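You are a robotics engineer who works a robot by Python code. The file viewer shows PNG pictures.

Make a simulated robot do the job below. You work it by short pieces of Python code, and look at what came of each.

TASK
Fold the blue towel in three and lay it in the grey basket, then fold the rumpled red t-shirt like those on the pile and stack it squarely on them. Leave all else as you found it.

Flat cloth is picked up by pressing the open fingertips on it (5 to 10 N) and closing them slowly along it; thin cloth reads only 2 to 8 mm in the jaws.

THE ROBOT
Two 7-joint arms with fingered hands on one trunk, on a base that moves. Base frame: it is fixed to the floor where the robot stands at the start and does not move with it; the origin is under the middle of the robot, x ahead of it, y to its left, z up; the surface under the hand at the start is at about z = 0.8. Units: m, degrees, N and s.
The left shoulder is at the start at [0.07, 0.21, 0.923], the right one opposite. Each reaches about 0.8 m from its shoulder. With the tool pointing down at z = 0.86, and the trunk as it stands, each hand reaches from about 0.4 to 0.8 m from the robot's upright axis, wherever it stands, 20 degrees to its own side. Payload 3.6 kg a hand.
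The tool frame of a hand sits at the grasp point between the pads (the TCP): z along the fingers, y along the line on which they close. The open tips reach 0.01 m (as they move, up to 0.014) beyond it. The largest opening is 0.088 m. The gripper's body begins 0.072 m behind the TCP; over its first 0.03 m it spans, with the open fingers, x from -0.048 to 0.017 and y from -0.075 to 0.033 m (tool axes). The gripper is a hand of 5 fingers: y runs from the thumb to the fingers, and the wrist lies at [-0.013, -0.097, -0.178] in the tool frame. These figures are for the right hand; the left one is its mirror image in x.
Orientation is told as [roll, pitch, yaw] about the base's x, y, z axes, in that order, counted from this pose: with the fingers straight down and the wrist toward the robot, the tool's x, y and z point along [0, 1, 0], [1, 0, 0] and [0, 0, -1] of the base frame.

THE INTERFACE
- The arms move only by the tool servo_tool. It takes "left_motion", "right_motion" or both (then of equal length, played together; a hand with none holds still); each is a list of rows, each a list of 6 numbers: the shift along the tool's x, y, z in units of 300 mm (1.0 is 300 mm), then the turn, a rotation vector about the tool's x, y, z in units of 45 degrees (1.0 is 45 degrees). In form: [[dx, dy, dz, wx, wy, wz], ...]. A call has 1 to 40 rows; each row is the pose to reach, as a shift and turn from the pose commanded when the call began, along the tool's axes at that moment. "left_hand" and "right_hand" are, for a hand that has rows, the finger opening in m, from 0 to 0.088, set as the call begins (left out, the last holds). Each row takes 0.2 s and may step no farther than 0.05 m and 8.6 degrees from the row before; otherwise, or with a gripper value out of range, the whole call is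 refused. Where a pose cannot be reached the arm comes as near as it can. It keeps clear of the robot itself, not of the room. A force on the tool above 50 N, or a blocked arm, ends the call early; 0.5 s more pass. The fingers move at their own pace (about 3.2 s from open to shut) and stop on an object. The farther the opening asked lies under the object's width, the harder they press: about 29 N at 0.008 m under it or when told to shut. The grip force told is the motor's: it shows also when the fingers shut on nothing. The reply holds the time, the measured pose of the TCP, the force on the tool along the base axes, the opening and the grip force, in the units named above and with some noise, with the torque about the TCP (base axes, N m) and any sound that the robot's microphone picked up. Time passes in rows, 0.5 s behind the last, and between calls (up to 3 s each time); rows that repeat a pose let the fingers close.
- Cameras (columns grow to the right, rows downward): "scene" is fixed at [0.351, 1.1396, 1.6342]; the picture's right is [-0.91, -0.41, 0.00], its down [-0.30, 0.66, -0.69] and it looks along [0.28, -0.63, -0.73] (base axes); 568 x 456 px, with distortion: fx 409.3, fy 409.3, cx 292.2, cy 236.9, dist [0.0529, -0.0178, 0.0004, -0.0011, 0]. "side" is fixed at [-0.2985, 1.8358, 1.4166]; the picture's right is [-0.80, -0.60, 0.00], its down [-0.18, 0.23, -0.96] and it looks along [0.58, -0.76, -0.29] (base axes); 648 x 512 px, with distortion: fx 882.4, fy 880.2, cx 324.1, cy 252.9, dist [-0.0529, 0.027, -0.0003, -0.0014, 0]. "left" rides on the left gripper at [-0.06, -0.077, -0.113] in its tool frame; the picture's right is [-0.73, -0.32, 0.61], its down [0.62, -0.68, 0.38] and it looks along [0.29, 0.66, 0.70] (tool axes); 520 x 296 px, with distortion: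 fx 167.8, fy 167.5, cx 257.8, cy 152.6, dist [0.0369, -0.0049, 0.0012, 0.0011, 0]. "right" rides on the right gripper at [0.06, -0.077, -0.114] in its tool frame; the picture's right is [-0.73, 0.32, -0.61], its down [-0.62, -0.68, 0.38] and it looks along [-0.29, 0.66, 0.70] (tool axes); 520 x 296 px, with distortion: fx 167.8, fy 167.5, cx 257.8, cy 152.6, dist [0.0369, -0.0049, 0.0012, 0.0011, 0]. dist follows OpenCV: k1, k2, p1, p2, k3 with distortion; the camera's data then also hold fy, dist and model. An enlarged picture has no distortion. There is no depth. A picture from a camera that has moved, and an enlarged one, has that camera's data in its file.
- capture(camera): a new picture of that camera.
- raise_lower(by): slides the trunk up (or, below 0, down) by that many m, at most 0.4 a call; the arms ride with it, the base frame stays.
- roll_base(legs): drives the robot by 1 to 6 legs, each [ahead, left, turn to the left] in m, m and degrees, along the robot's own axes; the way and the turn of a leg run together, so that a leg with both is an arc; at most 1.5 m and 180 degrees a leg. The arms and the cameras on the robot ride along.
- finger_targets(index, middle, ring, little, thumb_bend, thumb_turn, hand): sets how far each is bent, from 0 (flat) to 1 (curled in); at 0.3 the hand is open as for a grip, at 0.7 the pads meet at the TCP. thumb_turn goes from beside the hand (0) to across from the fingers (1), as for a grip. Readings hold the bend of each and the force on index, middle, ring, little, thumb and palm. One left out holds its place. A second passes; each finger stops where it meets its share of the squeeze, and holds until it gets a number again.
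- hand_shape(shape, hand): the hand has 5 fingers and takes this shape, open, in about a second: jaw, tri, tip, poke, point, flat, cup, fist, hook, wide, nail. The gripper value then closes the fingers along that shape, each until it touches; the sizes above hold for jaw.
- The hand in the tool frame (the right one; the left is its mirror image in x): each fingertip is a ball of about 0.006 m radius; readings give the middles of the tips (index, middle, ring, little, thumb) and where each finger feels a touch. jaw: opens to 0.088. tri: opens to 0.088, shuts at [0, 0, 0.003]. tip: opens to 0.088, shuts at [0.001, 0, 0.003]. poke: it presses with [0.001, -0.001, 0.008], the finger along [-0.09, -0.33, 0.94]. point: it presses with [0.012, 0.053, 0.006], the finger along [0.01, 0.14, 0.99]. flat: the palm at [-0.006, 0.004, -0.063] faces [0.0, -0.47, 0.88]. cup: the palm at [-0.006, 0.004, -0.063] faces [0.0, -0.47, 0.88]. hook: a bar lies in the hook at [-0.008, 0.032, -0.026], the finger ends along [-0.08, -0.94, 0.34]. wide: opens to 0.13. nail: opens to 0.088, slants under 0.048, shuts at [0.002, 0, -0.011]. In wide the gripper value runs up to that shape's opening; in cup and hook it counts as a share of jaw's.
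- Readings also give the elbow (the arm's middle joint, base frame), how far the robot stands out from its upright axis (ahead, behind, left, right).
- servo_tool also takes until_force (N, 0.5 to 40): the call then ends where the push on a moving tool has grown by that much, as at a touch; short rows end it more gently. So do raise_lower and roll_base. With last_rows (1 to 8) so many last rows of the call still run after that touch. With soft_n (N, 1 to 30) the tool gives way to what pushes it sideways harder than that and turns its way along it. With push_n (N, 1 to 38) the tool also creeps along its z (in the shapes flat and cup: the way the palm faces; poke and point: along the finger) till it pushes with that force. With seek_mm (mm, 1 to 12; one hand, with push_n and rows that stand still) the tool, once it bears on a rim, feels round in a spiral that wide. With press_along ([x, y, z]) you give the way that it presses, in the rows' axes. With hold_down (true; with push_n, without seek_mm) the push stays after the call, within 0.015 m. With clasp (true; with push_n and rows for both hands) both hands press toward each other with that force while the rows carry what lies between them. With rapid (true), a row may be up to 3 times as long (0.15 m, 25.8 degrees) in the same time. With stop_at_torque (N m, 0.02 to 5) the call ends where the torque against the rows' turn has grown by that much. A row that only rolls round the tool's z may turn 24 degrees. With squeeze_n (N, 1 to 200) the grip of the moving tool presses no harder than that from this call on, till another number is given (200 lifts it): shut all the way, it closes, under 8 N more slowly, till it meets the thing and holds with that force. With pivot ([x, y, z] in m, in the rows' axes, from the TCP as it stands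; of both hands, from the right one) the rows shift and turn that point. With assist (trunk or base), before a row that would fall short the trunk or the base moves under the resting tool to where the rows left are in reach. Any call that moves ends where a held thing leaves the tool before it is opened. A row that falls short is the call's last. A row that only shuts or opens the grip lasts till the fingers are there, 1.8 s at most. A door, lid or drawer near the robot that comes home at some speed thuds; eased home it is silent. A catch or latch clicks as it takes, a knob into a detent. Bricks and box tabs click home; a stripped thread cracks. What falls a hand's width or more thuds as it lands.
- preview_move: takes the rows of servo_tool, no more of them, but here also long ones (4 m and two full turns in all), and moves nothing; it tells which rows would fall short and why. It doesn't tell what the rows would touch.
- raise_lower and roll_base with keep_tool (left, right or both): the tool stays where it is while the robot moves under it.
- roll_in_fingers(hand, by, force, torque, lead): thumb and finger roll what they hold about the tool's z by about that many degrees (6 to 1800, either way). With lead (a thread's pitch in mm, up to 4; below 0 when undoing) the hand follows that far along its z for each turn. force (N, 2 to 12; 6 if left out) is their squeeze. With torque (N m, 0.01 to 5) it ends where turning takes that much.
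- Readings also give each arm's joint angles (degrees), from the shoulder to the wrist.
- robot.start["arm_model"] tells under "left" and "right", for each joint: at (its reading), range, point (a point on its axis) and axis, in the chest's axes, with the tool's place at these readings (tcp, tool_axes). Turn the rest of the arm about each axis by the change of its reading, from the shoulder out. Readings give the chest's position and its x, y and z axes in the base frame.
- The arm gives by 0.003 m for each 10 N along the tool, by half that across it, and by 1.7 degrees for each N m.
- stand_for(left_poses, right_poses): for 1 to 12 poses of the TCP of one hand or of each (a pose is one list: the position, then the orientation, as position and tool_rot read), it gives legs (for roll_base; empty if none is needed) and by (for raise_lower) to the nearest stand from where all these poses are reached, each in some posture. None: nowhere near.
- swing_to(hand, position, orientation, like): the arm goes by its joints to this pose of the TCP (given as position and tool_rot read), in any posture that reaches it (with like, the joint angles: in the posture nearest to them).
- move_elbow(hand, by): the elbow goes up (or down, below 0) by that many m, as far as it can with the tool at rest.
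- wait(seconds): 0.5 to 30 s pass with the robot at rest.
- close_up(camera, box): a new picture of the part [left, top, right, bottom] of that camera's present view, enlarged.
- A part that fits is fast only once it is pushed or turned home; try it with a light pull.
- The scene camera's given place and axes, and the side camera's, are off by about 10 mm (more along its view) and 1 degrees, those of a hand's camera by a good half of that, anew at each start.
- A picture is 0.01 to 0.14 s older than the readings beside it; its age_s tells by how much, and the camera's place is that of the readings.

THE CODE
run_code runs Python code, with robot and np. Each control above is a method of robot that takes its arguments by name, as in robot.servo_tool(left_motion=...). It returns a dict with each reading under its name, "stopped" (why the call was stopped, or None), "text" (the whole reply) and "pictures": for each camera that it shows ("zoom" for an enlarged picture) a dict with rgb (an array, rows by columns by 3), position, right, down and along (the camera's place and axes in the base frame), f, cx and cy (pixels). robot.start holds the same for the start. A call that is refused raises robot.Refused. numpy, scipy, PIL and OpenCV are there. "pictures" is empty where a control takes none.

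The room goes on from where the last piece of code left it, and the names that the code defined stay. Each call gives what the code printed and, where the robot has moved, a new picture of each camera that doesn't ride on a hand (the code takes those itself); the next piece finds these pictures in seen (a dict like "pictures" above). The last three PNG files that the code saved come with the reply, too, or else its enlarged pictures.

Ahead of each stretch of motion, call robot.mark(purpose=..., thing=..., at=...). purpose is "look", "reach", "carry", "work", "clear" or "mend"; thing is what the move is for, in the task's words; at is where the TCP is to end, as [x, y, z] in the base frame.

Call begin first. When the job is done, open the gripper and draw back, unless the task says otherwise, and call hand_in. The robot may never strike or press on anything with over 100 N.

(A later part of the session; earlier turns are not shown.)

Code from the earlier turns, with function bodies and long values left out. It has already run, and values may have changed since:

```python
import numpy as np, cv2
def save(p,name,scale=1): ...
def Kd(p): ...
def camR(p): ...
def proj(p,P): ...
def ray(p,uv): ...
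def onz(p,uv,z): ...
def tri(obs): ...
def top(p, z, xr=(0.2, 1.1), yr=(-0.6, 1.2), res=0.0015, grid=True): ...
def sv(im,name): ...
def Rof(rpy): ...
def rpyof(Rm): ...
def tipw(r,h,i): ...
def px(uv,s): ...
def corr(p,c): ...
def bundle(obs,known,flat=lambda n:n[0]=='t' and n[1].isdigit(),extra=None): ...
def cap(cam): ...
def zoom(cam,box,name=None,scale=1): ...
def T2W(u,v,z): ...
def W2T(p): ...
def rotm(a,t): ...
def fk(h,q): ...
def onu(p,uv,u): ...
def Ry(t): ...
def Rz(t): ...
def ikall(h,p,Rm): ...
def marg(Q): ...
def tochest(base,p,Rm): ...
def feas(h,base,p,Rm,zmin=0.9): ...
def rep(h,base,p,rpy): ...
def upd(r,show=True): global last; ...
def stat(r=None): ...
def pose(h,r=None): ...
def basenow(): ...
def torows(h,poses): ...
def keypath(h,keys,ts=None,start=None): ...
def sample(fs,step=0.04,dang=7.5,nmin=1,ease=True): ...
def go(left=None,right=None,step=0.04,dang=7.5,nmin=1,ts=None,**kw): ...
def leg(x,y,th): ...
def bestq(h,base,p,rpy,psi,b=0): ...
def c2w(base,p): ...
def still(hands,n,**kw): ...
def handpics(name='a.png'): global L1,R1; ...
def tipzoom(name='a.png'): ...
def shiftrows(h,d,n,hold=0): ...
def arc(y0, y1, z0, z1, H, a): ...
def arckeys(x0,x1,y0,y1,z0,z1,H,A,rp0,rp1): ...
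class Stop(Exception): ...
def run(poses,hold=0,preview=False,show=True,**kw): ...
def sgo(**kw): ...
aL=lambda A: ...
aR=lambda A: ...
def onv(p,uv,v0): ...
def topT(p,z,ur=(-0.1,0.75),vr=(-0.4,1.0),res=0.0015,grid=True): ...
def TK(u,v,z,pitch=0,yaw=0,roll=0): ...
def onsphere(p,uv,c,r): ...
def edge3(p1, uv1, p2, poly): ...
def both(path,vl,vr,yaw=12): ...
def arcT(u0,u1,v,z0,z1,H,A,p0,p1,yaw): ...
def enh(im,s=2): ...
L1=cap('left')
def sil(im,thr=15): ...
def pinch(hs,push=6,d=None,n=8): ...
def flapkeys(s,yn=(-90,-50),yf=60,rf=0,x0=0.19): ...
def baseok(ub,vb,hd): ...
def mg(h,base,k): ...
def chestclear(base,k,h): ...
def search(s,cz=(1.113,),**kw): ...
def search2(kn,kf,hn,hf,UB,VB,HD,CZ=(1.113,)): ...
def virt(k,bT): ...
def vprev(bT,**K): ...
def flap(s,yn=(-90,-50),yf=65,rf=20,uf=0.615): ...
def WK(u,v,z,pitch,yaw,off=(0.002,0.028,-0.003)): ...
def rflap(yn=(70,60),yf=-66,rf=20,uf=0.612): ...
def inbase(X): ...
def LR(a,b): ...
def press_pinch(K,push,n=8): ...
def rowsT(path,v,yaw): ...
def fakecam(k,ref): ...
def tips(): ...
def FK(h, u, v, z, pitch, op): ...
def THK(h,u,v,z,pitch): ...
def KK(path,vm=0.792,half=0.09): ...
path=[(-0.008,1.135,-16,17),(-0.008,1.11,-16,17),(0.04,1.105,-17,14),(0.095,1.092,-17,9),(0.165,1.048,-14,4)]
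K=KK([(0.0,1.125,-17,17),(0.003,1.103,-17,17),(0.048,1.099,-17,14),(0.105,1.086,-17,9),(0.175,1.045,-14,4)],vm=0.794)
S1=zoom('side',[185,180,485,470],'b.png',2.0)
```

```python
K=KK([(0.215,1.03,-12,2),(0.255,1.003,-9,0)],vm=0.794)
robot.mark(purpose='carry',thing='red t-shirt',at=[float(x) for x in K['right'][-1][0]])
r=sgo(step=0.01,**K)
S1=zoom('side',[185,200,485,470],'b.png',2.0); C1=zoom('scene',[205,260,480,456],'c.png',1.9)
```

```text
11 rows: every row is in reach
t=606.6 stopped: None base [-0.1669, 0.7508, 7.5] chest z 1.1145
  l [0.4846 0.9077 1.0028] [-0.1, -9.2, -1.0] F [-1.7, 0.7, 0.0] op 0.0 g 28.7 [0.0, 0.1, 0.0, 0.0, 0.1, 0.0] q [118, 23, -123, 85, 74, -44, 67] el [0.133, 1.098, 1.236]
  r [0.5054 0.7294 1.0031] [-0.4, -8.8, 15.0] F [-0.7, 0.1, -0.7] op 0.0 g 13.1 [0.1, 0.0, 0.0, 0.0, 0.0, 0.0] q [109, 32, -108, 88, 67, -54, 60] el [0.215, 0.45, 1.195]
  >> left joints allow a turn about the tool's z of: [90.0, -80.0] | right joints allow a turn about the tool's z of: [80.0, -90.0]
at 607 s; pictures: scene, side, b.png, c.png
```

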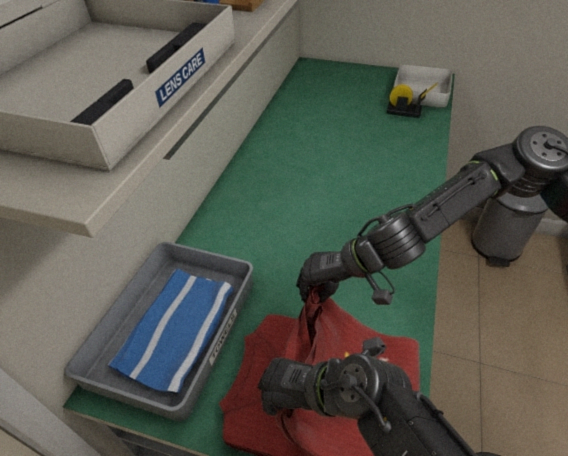

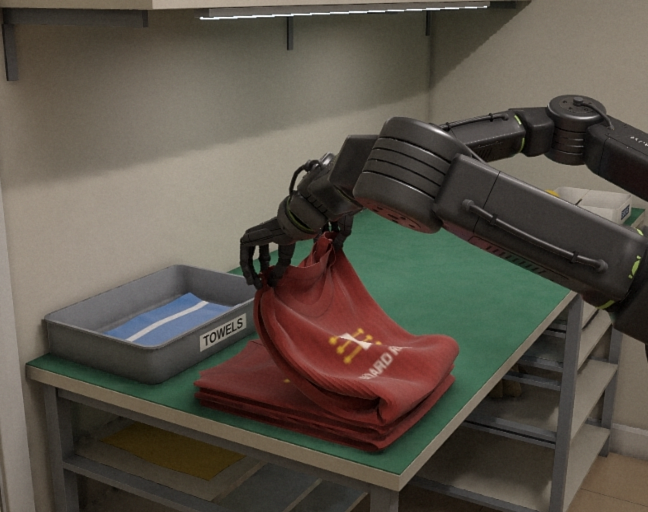

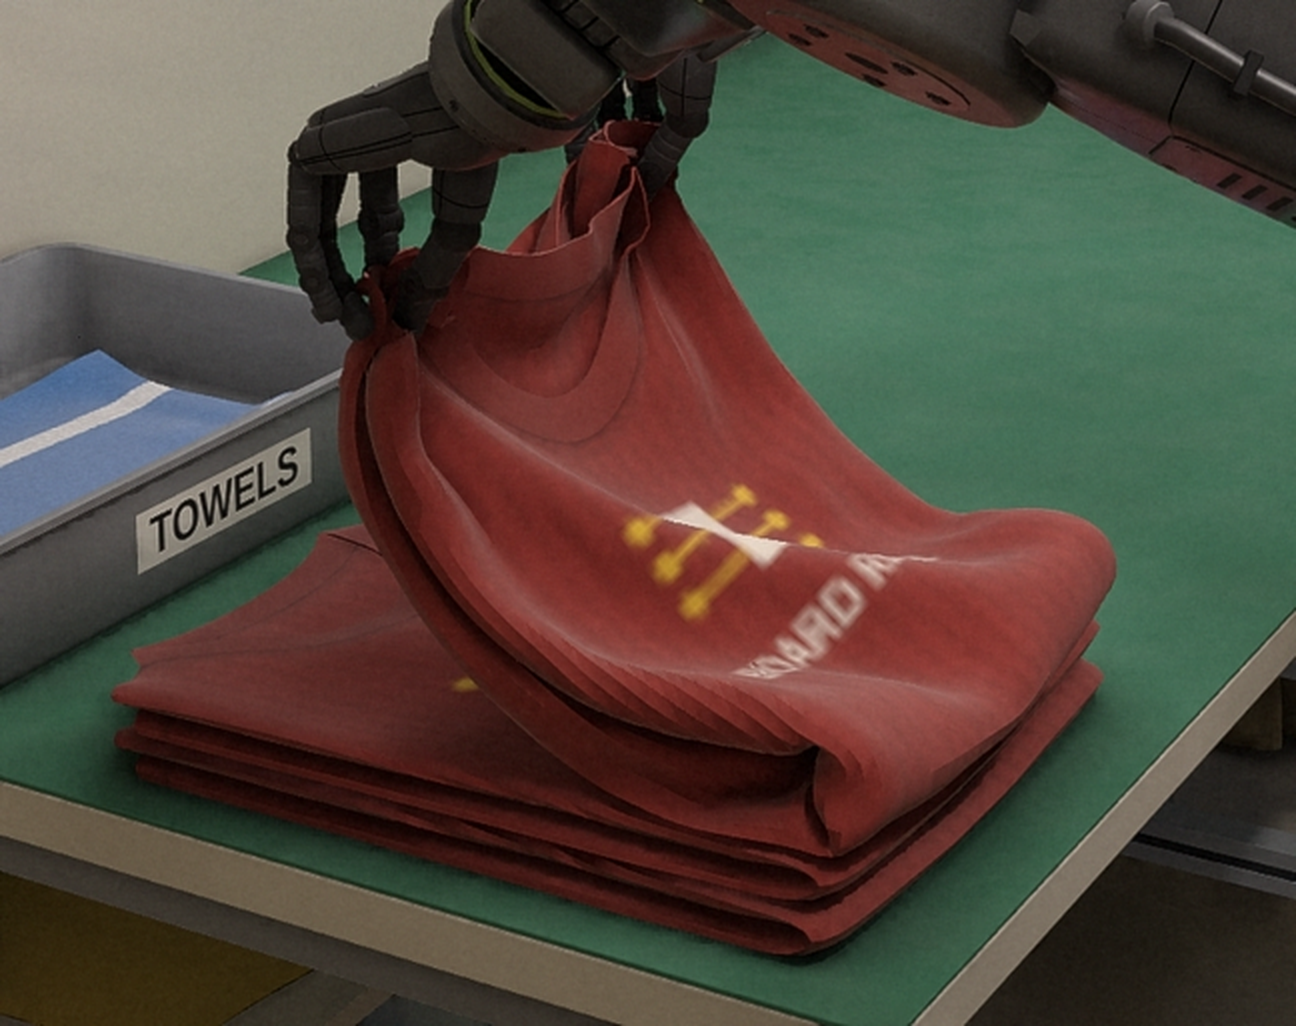

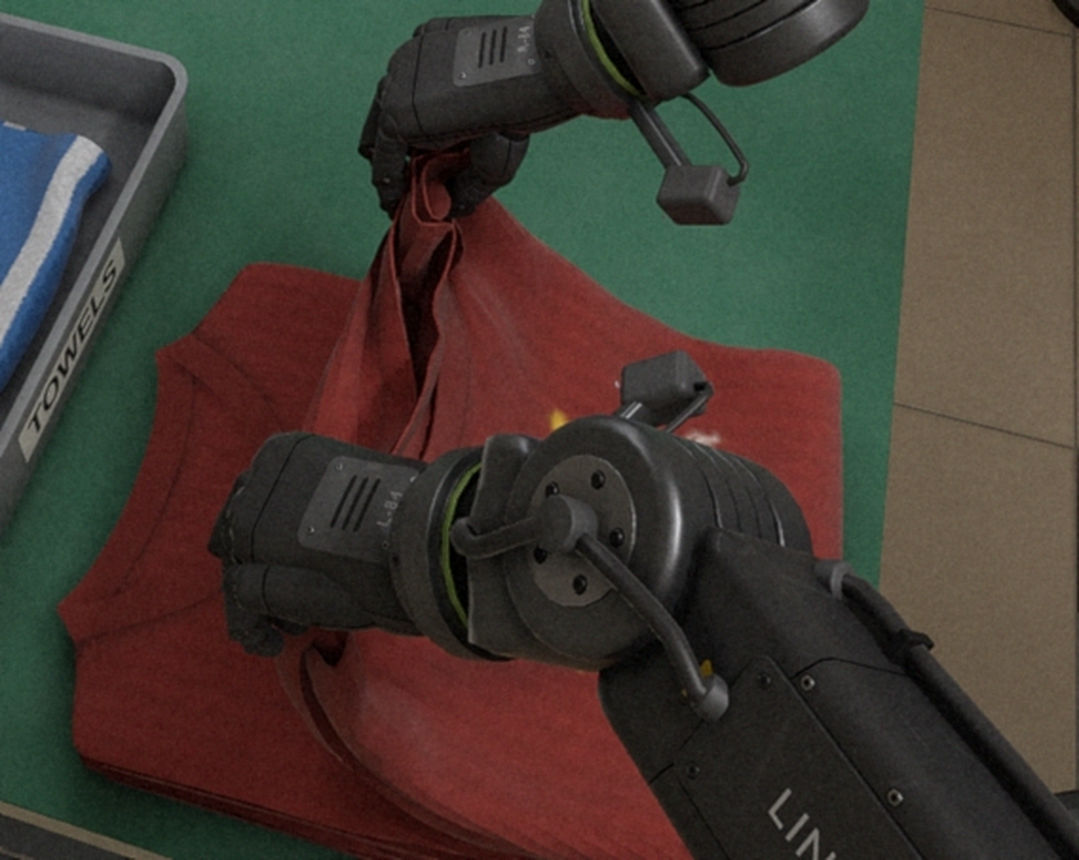

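```python
K=KK([(0.298,0.948,-5,0),(0.324,0.90,-2,0),(0.335,0.872,0,0)],vm=0.794)
robot.mark(purpose='carry',thing='red t-shirt',at=[float(x) for x in K['right'][-1][0]])
r=sgo(step=0.012,**K)
handpics('a.png')
S1=zoom('side',[170,260,480,470],'b.png',2.0); C1=zoom('scene',[205,260,480,456],'c.png',1.9)
```

```text
14 rows: every row is in reach
t=610.6 stopped: None base [-0.1669, 0.7508, 7.5] chest z 1.1147
  l [0.5629 0.9179 0.8718] [0.1, 0.2, -1.3] F [-1.0, -0.1, 0.2] op 0.0 g 29.1 [0.1, 0.1, 0.0, 0.0, 0.0, 0.0] q [91, 5, -114, 37, 93, -43, 29] el [0.187, 1.01, 1.109]
  r [0.5852 0.7381 0.8725] [0.0, -0.2, 14.7] F [-1.2, -0.2, 0.0] op 0.0 g 12.9 [0.2, 0.1, 0.0, 0.1, 0.1, 0.0] q [89, 13, -105, 43, 82, -45, 32] el [0.244, 0.551, 1.102]
  >> left joints allow a turn about the tool's z of: [20.0, -30.0] | right joints allow a turn about the tool's z of: [40.0, -20.0]
at 611 s; pictures: scene, side, a.png, b.png, c.png
```

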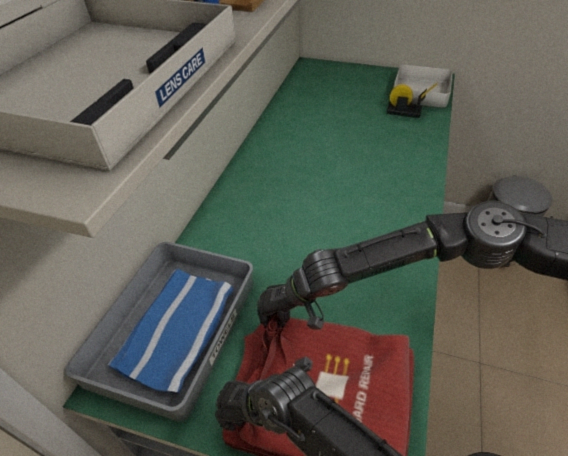

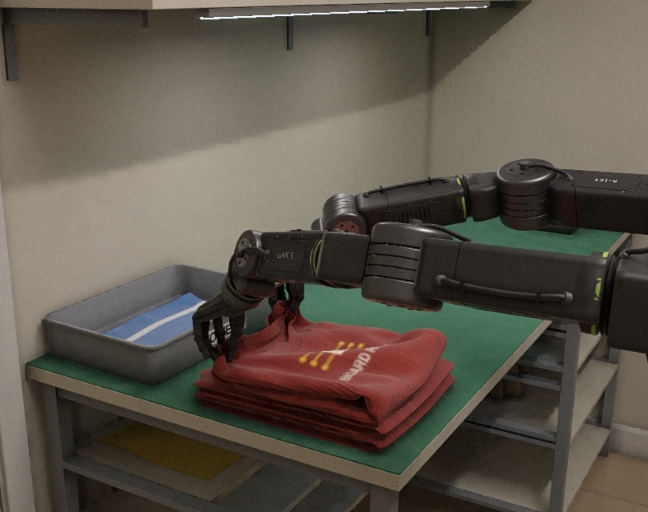

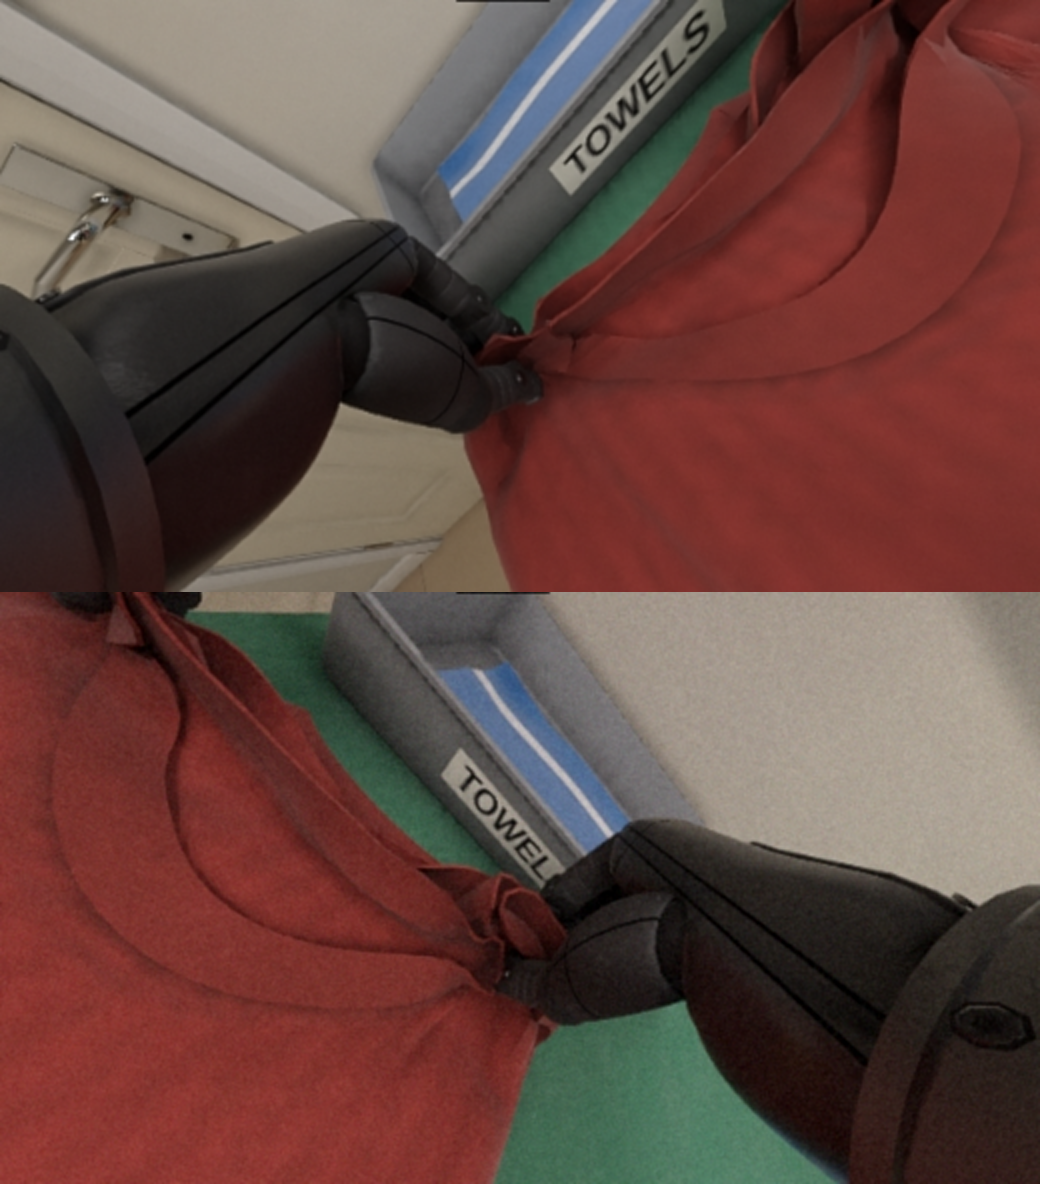

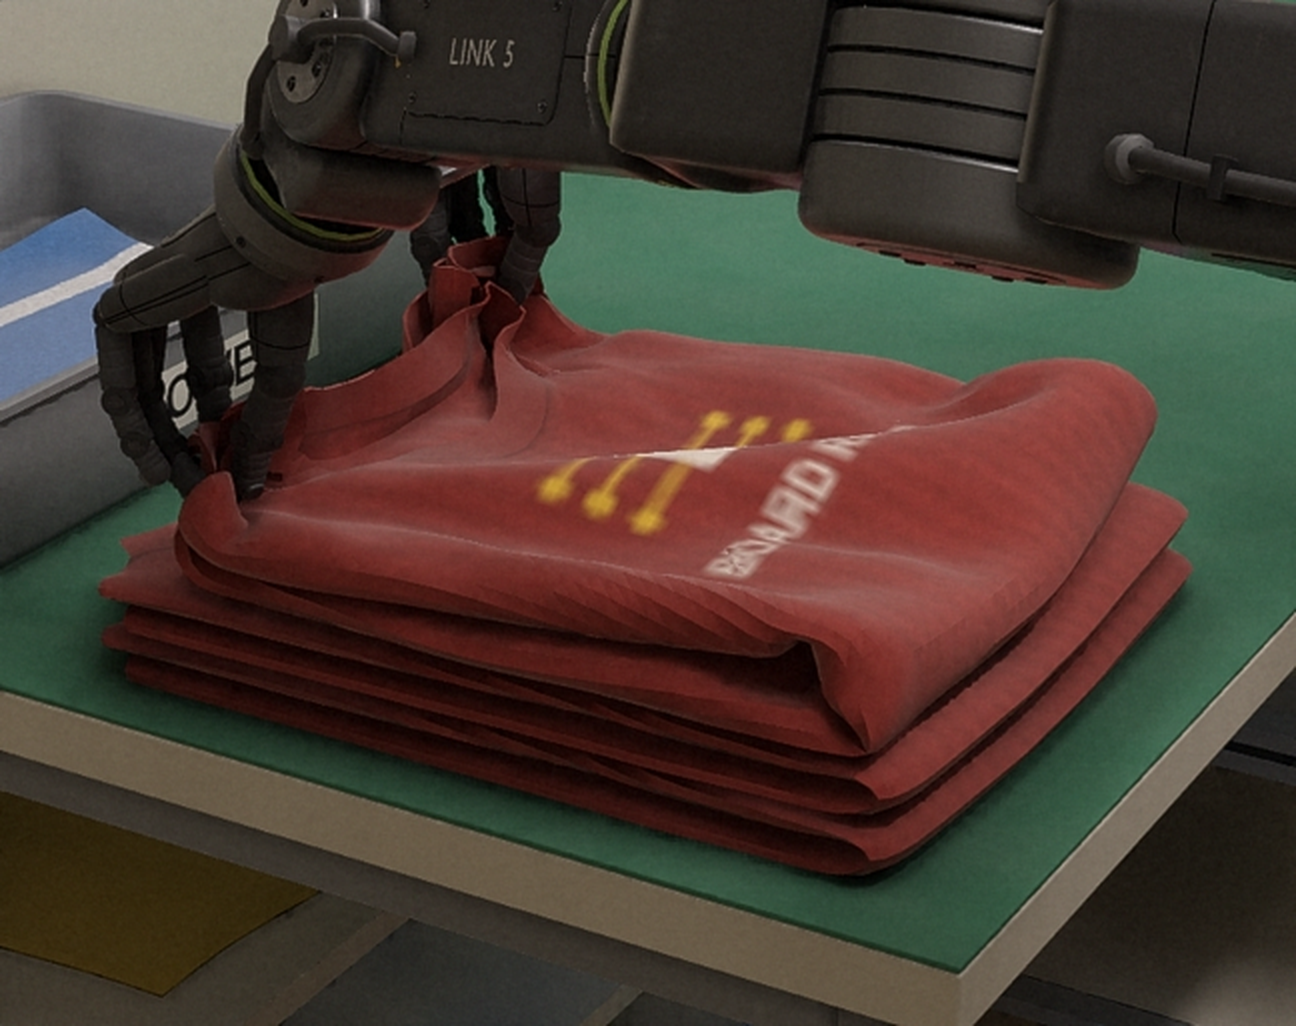

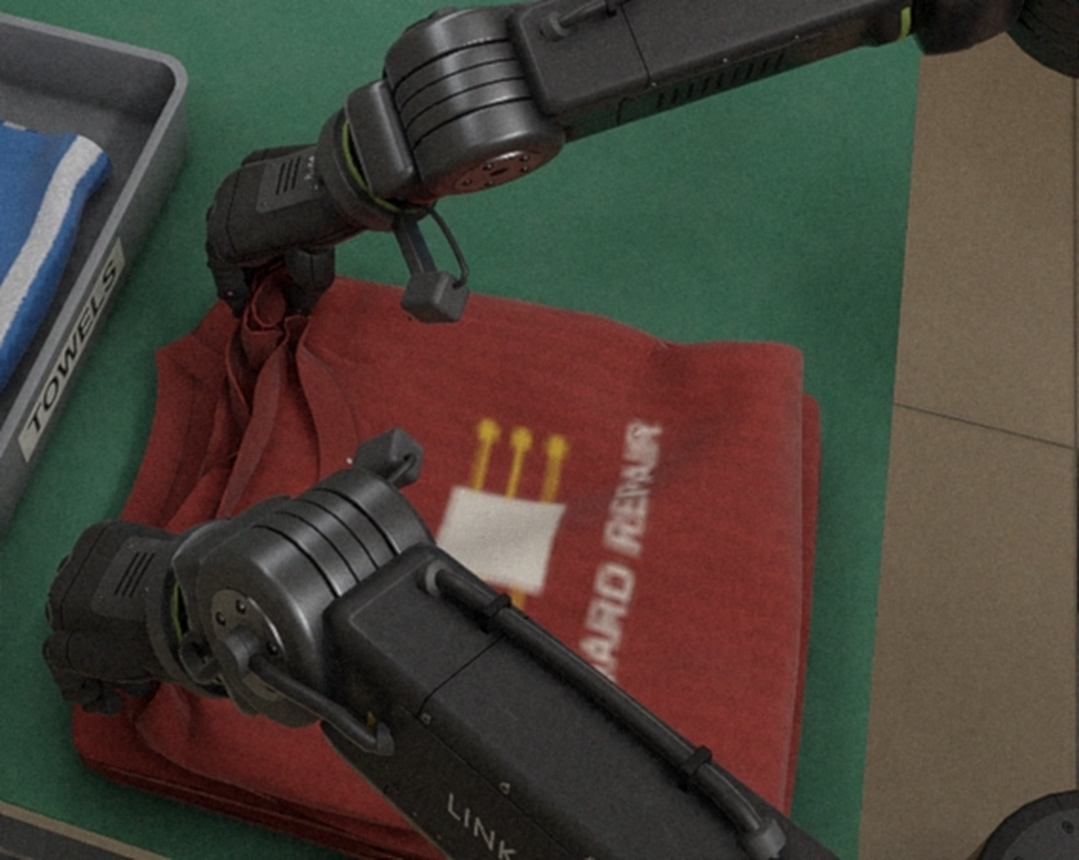

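```python
for nm,s_,c_ in[('fold R',(1152,395),(802,350)),('dot TR',(714,420),(488,431)),('dot BR',(797,430),(557,447))]:
    X,res=tri([(S1,np.array(s_)/2),(C1,np.array(c_)/1.9)]); print(nm,np.round(W2T(X),3),np.round(res,1).tolist())
for nm,px_,v in[('fold L',(868,748),0.925),('top L',(850,615),0.92),('sh L',(180,545),0.93),('pile fold L',(878,800),0.935)]:
    print(nm,np.round(onv(S1,np.array(px_)/2,v),3))
sv(topT(C1,0.865,(-0.03,0.45),(0.6,0.98),0.0005),'c.png')
Z=zoom('side',[370,310,470,400],'a.png',1.6)
tipzoom('b.png')
```

```text
fold R [0.062 0.657 0.875] [[0.5, -0.2], [-0.6, 0.2]]
dot TR [0.209 0.741 0.864] [[0.1, 0.0], [-0.2, 0.1]]
dot BR [0.173 0.742 0.867] [[-0.3, 0.1], [0.1, -0.0]]
fold L [[0.051 0.925 0.849]]
top L [[0.061 0.92  0.892]]
sh L [[0.324 0.93  0.859]]
pile fold L [[0.042 0.935 0.837]]
at 611 s; pictures: c.png, a.png, b.png
```

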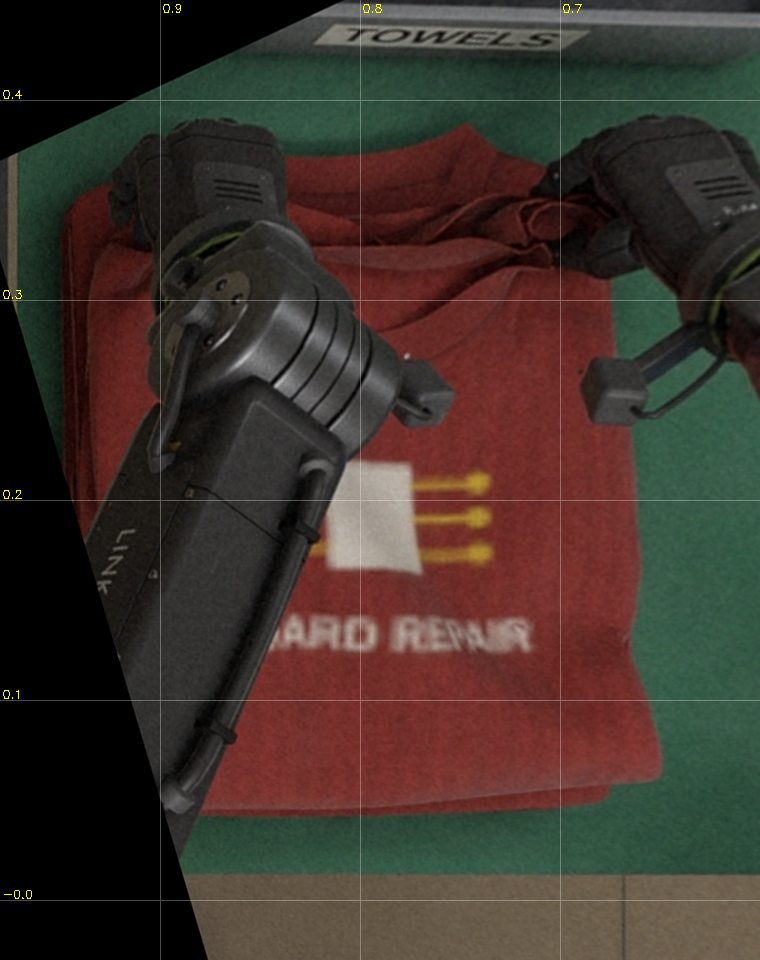

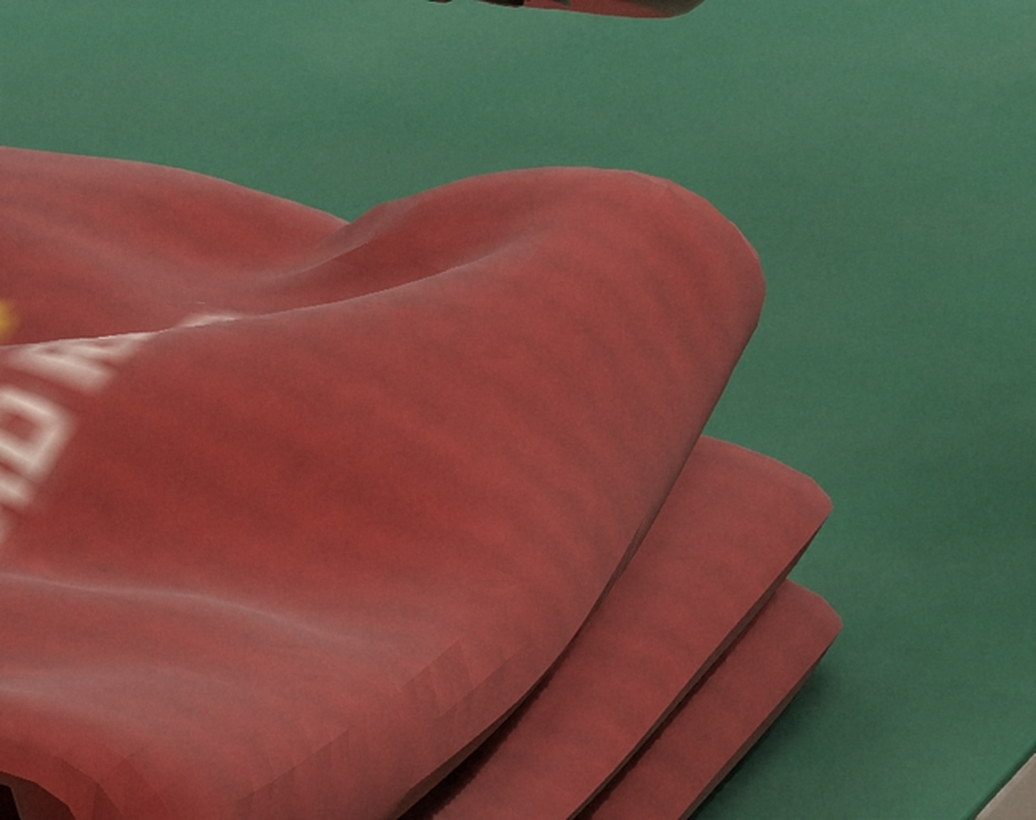

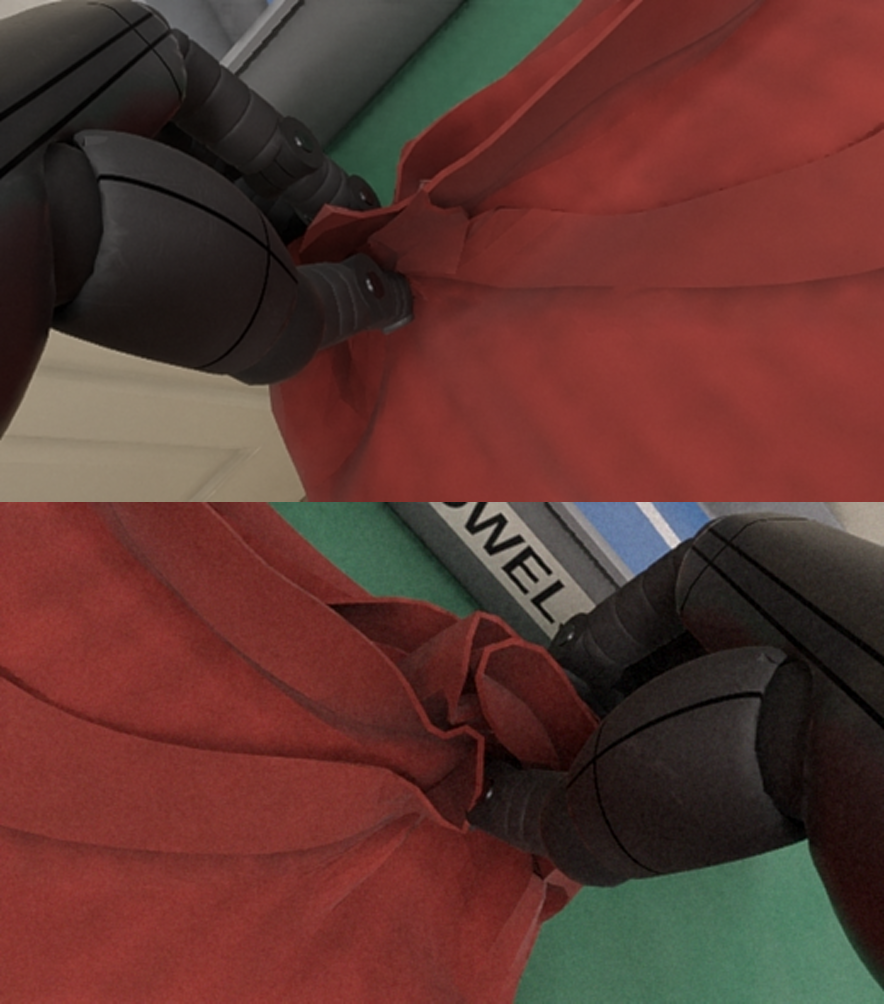

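```python
K=KK([(0.347,0.873,-4,0),(0.357,0.877,-9,0)],vm=0.794)
robot.mark(purpose='clear',thing='red t-shirt',at=[float(x) for x in K['right'][-1][0]])
r=sgo(step=0.004,left_hand=0.046,right_hand=0.046,hold=1,**K)
tips()
handpics('a.png')
S1=zoom('side',[170,260,480,470],'b.png',2.0); C1=zoom('scene',[205,260,480,456],'c.png',1.9)
```

```text
7 rows: every row is in reach
t=613.6 stopped: None base [-0.1669, 0.7508, 7.5] chest z 1.1144
  l [0.5856 0.9193 0.877 ] [-0.1, -8.7, -1.4] F [-0.9, 0.7, 0.4] op 0.0459 g 0.0 [0.1, 0.1, 0.0, 0.0, 0.1, 0.0] q [91, 6, -117, 39, 85, -33, 38] el [0.186, 1.0161, 1.108]
  r [0.6064 0.7404 0.8766] [0.2, -8.8, 14.4] F [-0.2, 0.0, 0.2] op 0.0462 g 0.0 [0.0, 0.0, 0.0, 0.1, 0.1, 0.0] q [90, 14, -111, 45, 76, -35, 41] el [0.244, 0.546, 1.105]
  >> left joints allow a turn about the tool's z of: [10.0, -30.0] | right joints allow a turn about the tool's z of: [40.0, -10.0]
left [0.3571 0.8837 0.877 ] [0.1, 0.1, 0.0, 0.0, 0.1, 0.0]
[[0.3853, 0.8745, 0.8793], [0.3869, 0.8883, 0.878], [0.3898, 0.9022, 0.8802], [0.3913, 0.9153, 0.8914], [0.328, 0.8876, 0.8692]]
right [0.3569 0.7036 0.8766] [0.0, 0.0, 0.0, 0.1, 0.1, 0.0]
[[0.3845, 0.7121, 0.8775], [0.3872, 0.6989, 0.8773], [0.3892, 0.6844, 0.8814], [0.3902, 0.6721, 0.8911], [0.3284, 0.6997, 0.8691]]
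at 614 s; pictures: scene, side, a.png, b.png, c.png
```

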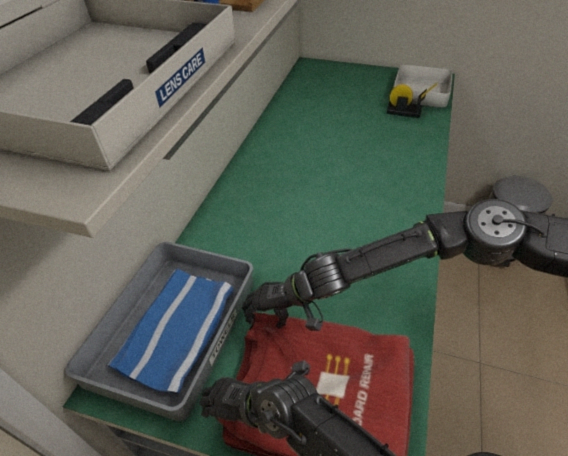

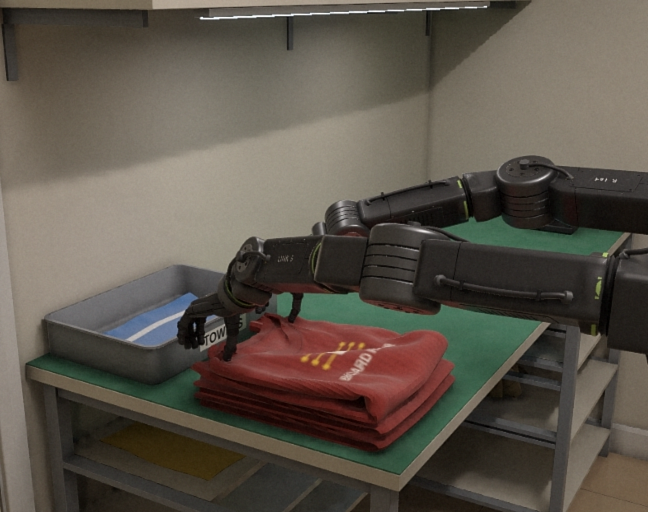

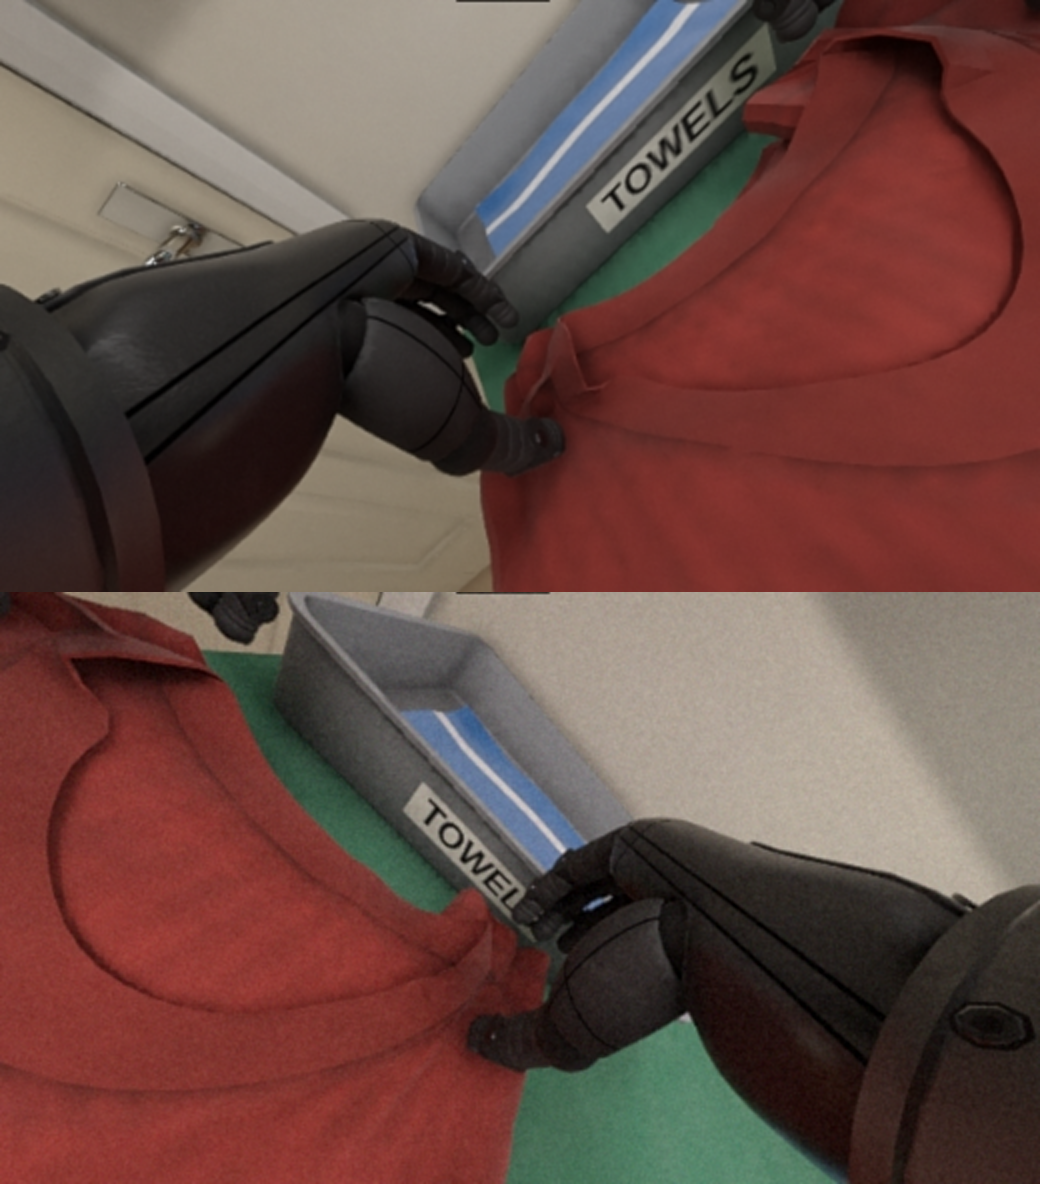

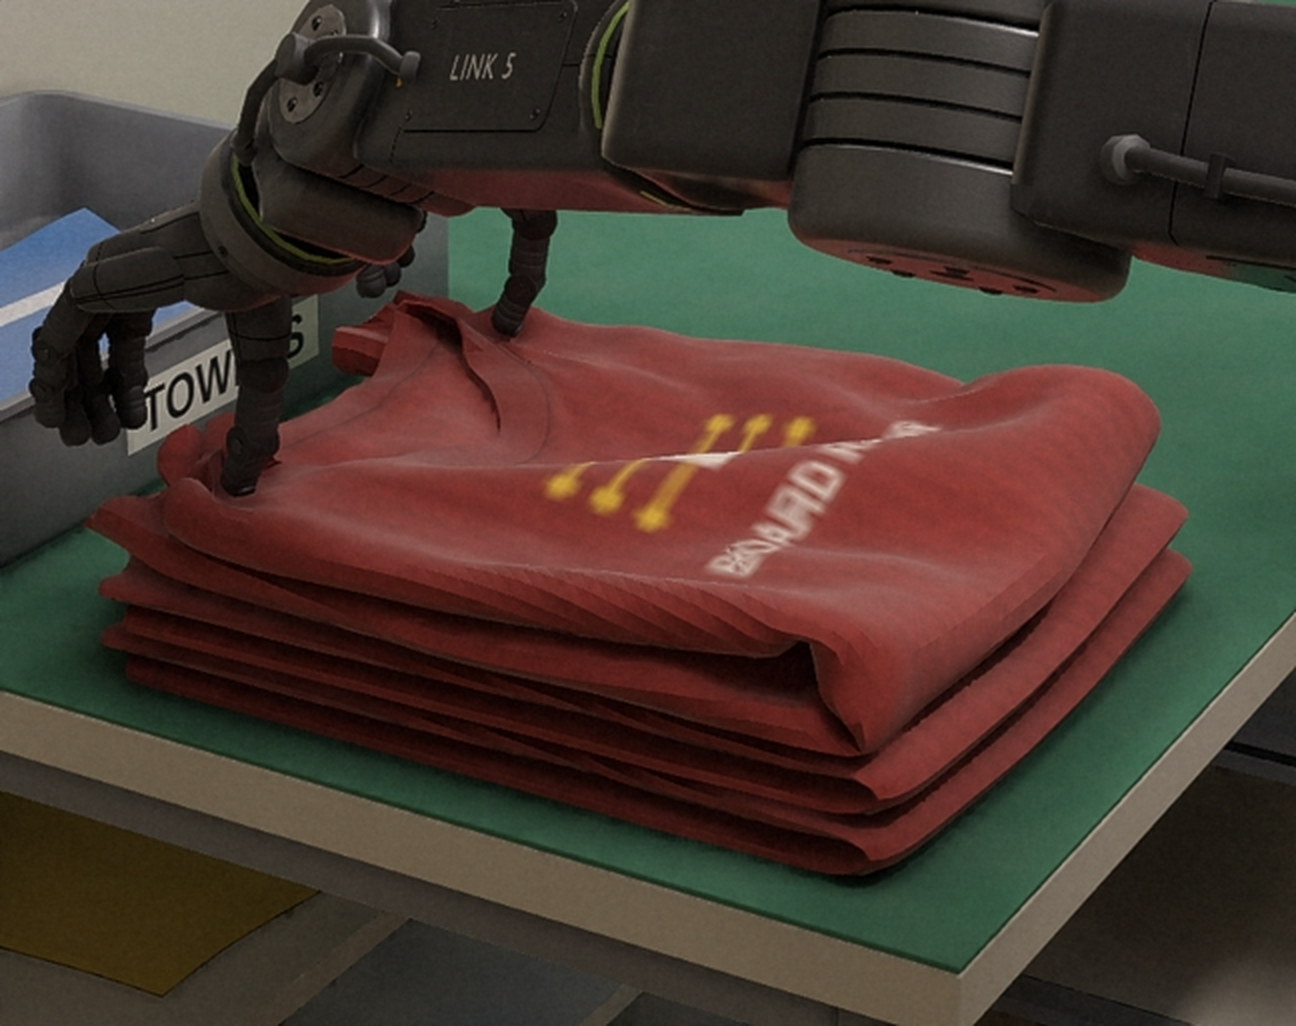

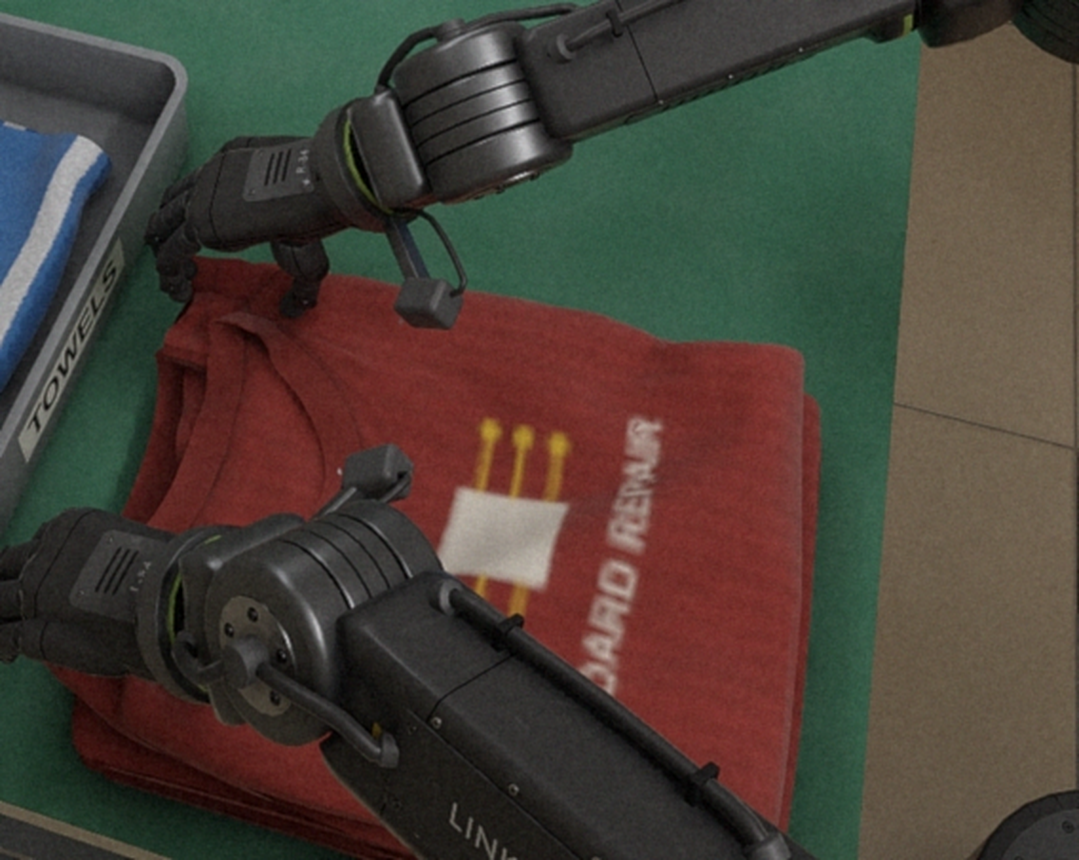

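```python
Kl=[TK(0.35,0.885,0.925,-9,-8),TK(0.24,0.90,0.975,-11,-8),TK(0.06,0.915,0.98,-12,-8)]
Kr=[TK(0.35,0.703,0.925,-9,8),TK(0.24,0.69,0.975,-11,8),TK(0.06,0.68,0.98,-12,8)]
robot.mark(purpose='clear',thing='red t-shirt',at=[float(x) for x in Kr[-1][0]])
r=sgo(step=0.03,left=Kl,right=Kr)
handpics('a.png')
S1=zoom('side',[170,260,480,470],'b.png',2.0); C1=zoom('scene',[205,260,480,456]); sv(topT(C1,0.862,(-0.03,0.45),(0.6,0.98),0.0005),'c.png')
```

```text
13 rows: every row is in reach
t=617.5 stopped: None base [-0.1669, 0.7508, 7.5] chest z 1.1146
  l [0.286  0.9159 0.9791] [0.0, -12.0, -1.4] F [-0.6, 0.7, 0.5] op 0.0459 g 0.0 [0.0, 0.0, 0.0, 0.1, 0.1, 0.0] q [125, 44, -123, 137, 48, -64, 98] el [0.059, 1.188, 1.239]
  r [0.3139 0.682  0.979 ] [-0.1, -12.2, 14.6] F [-0.5, 0.0, 0.1] op 0.0462 g 0.2 [0.1, 0.0, 0.0, 0.0, 0.0, 0.0] q [115, 52, -112, 139, 47, -71, 90] el [0.157, 0.352, 1.192]
  >> left joints allow a turn about the tool's z of: [40.0, -120.0] | right joints allow a turn about the tool's z of: [120.0, -190.0]
at 617 s; pictures: scene, side, a.png, b.png, c.png
```

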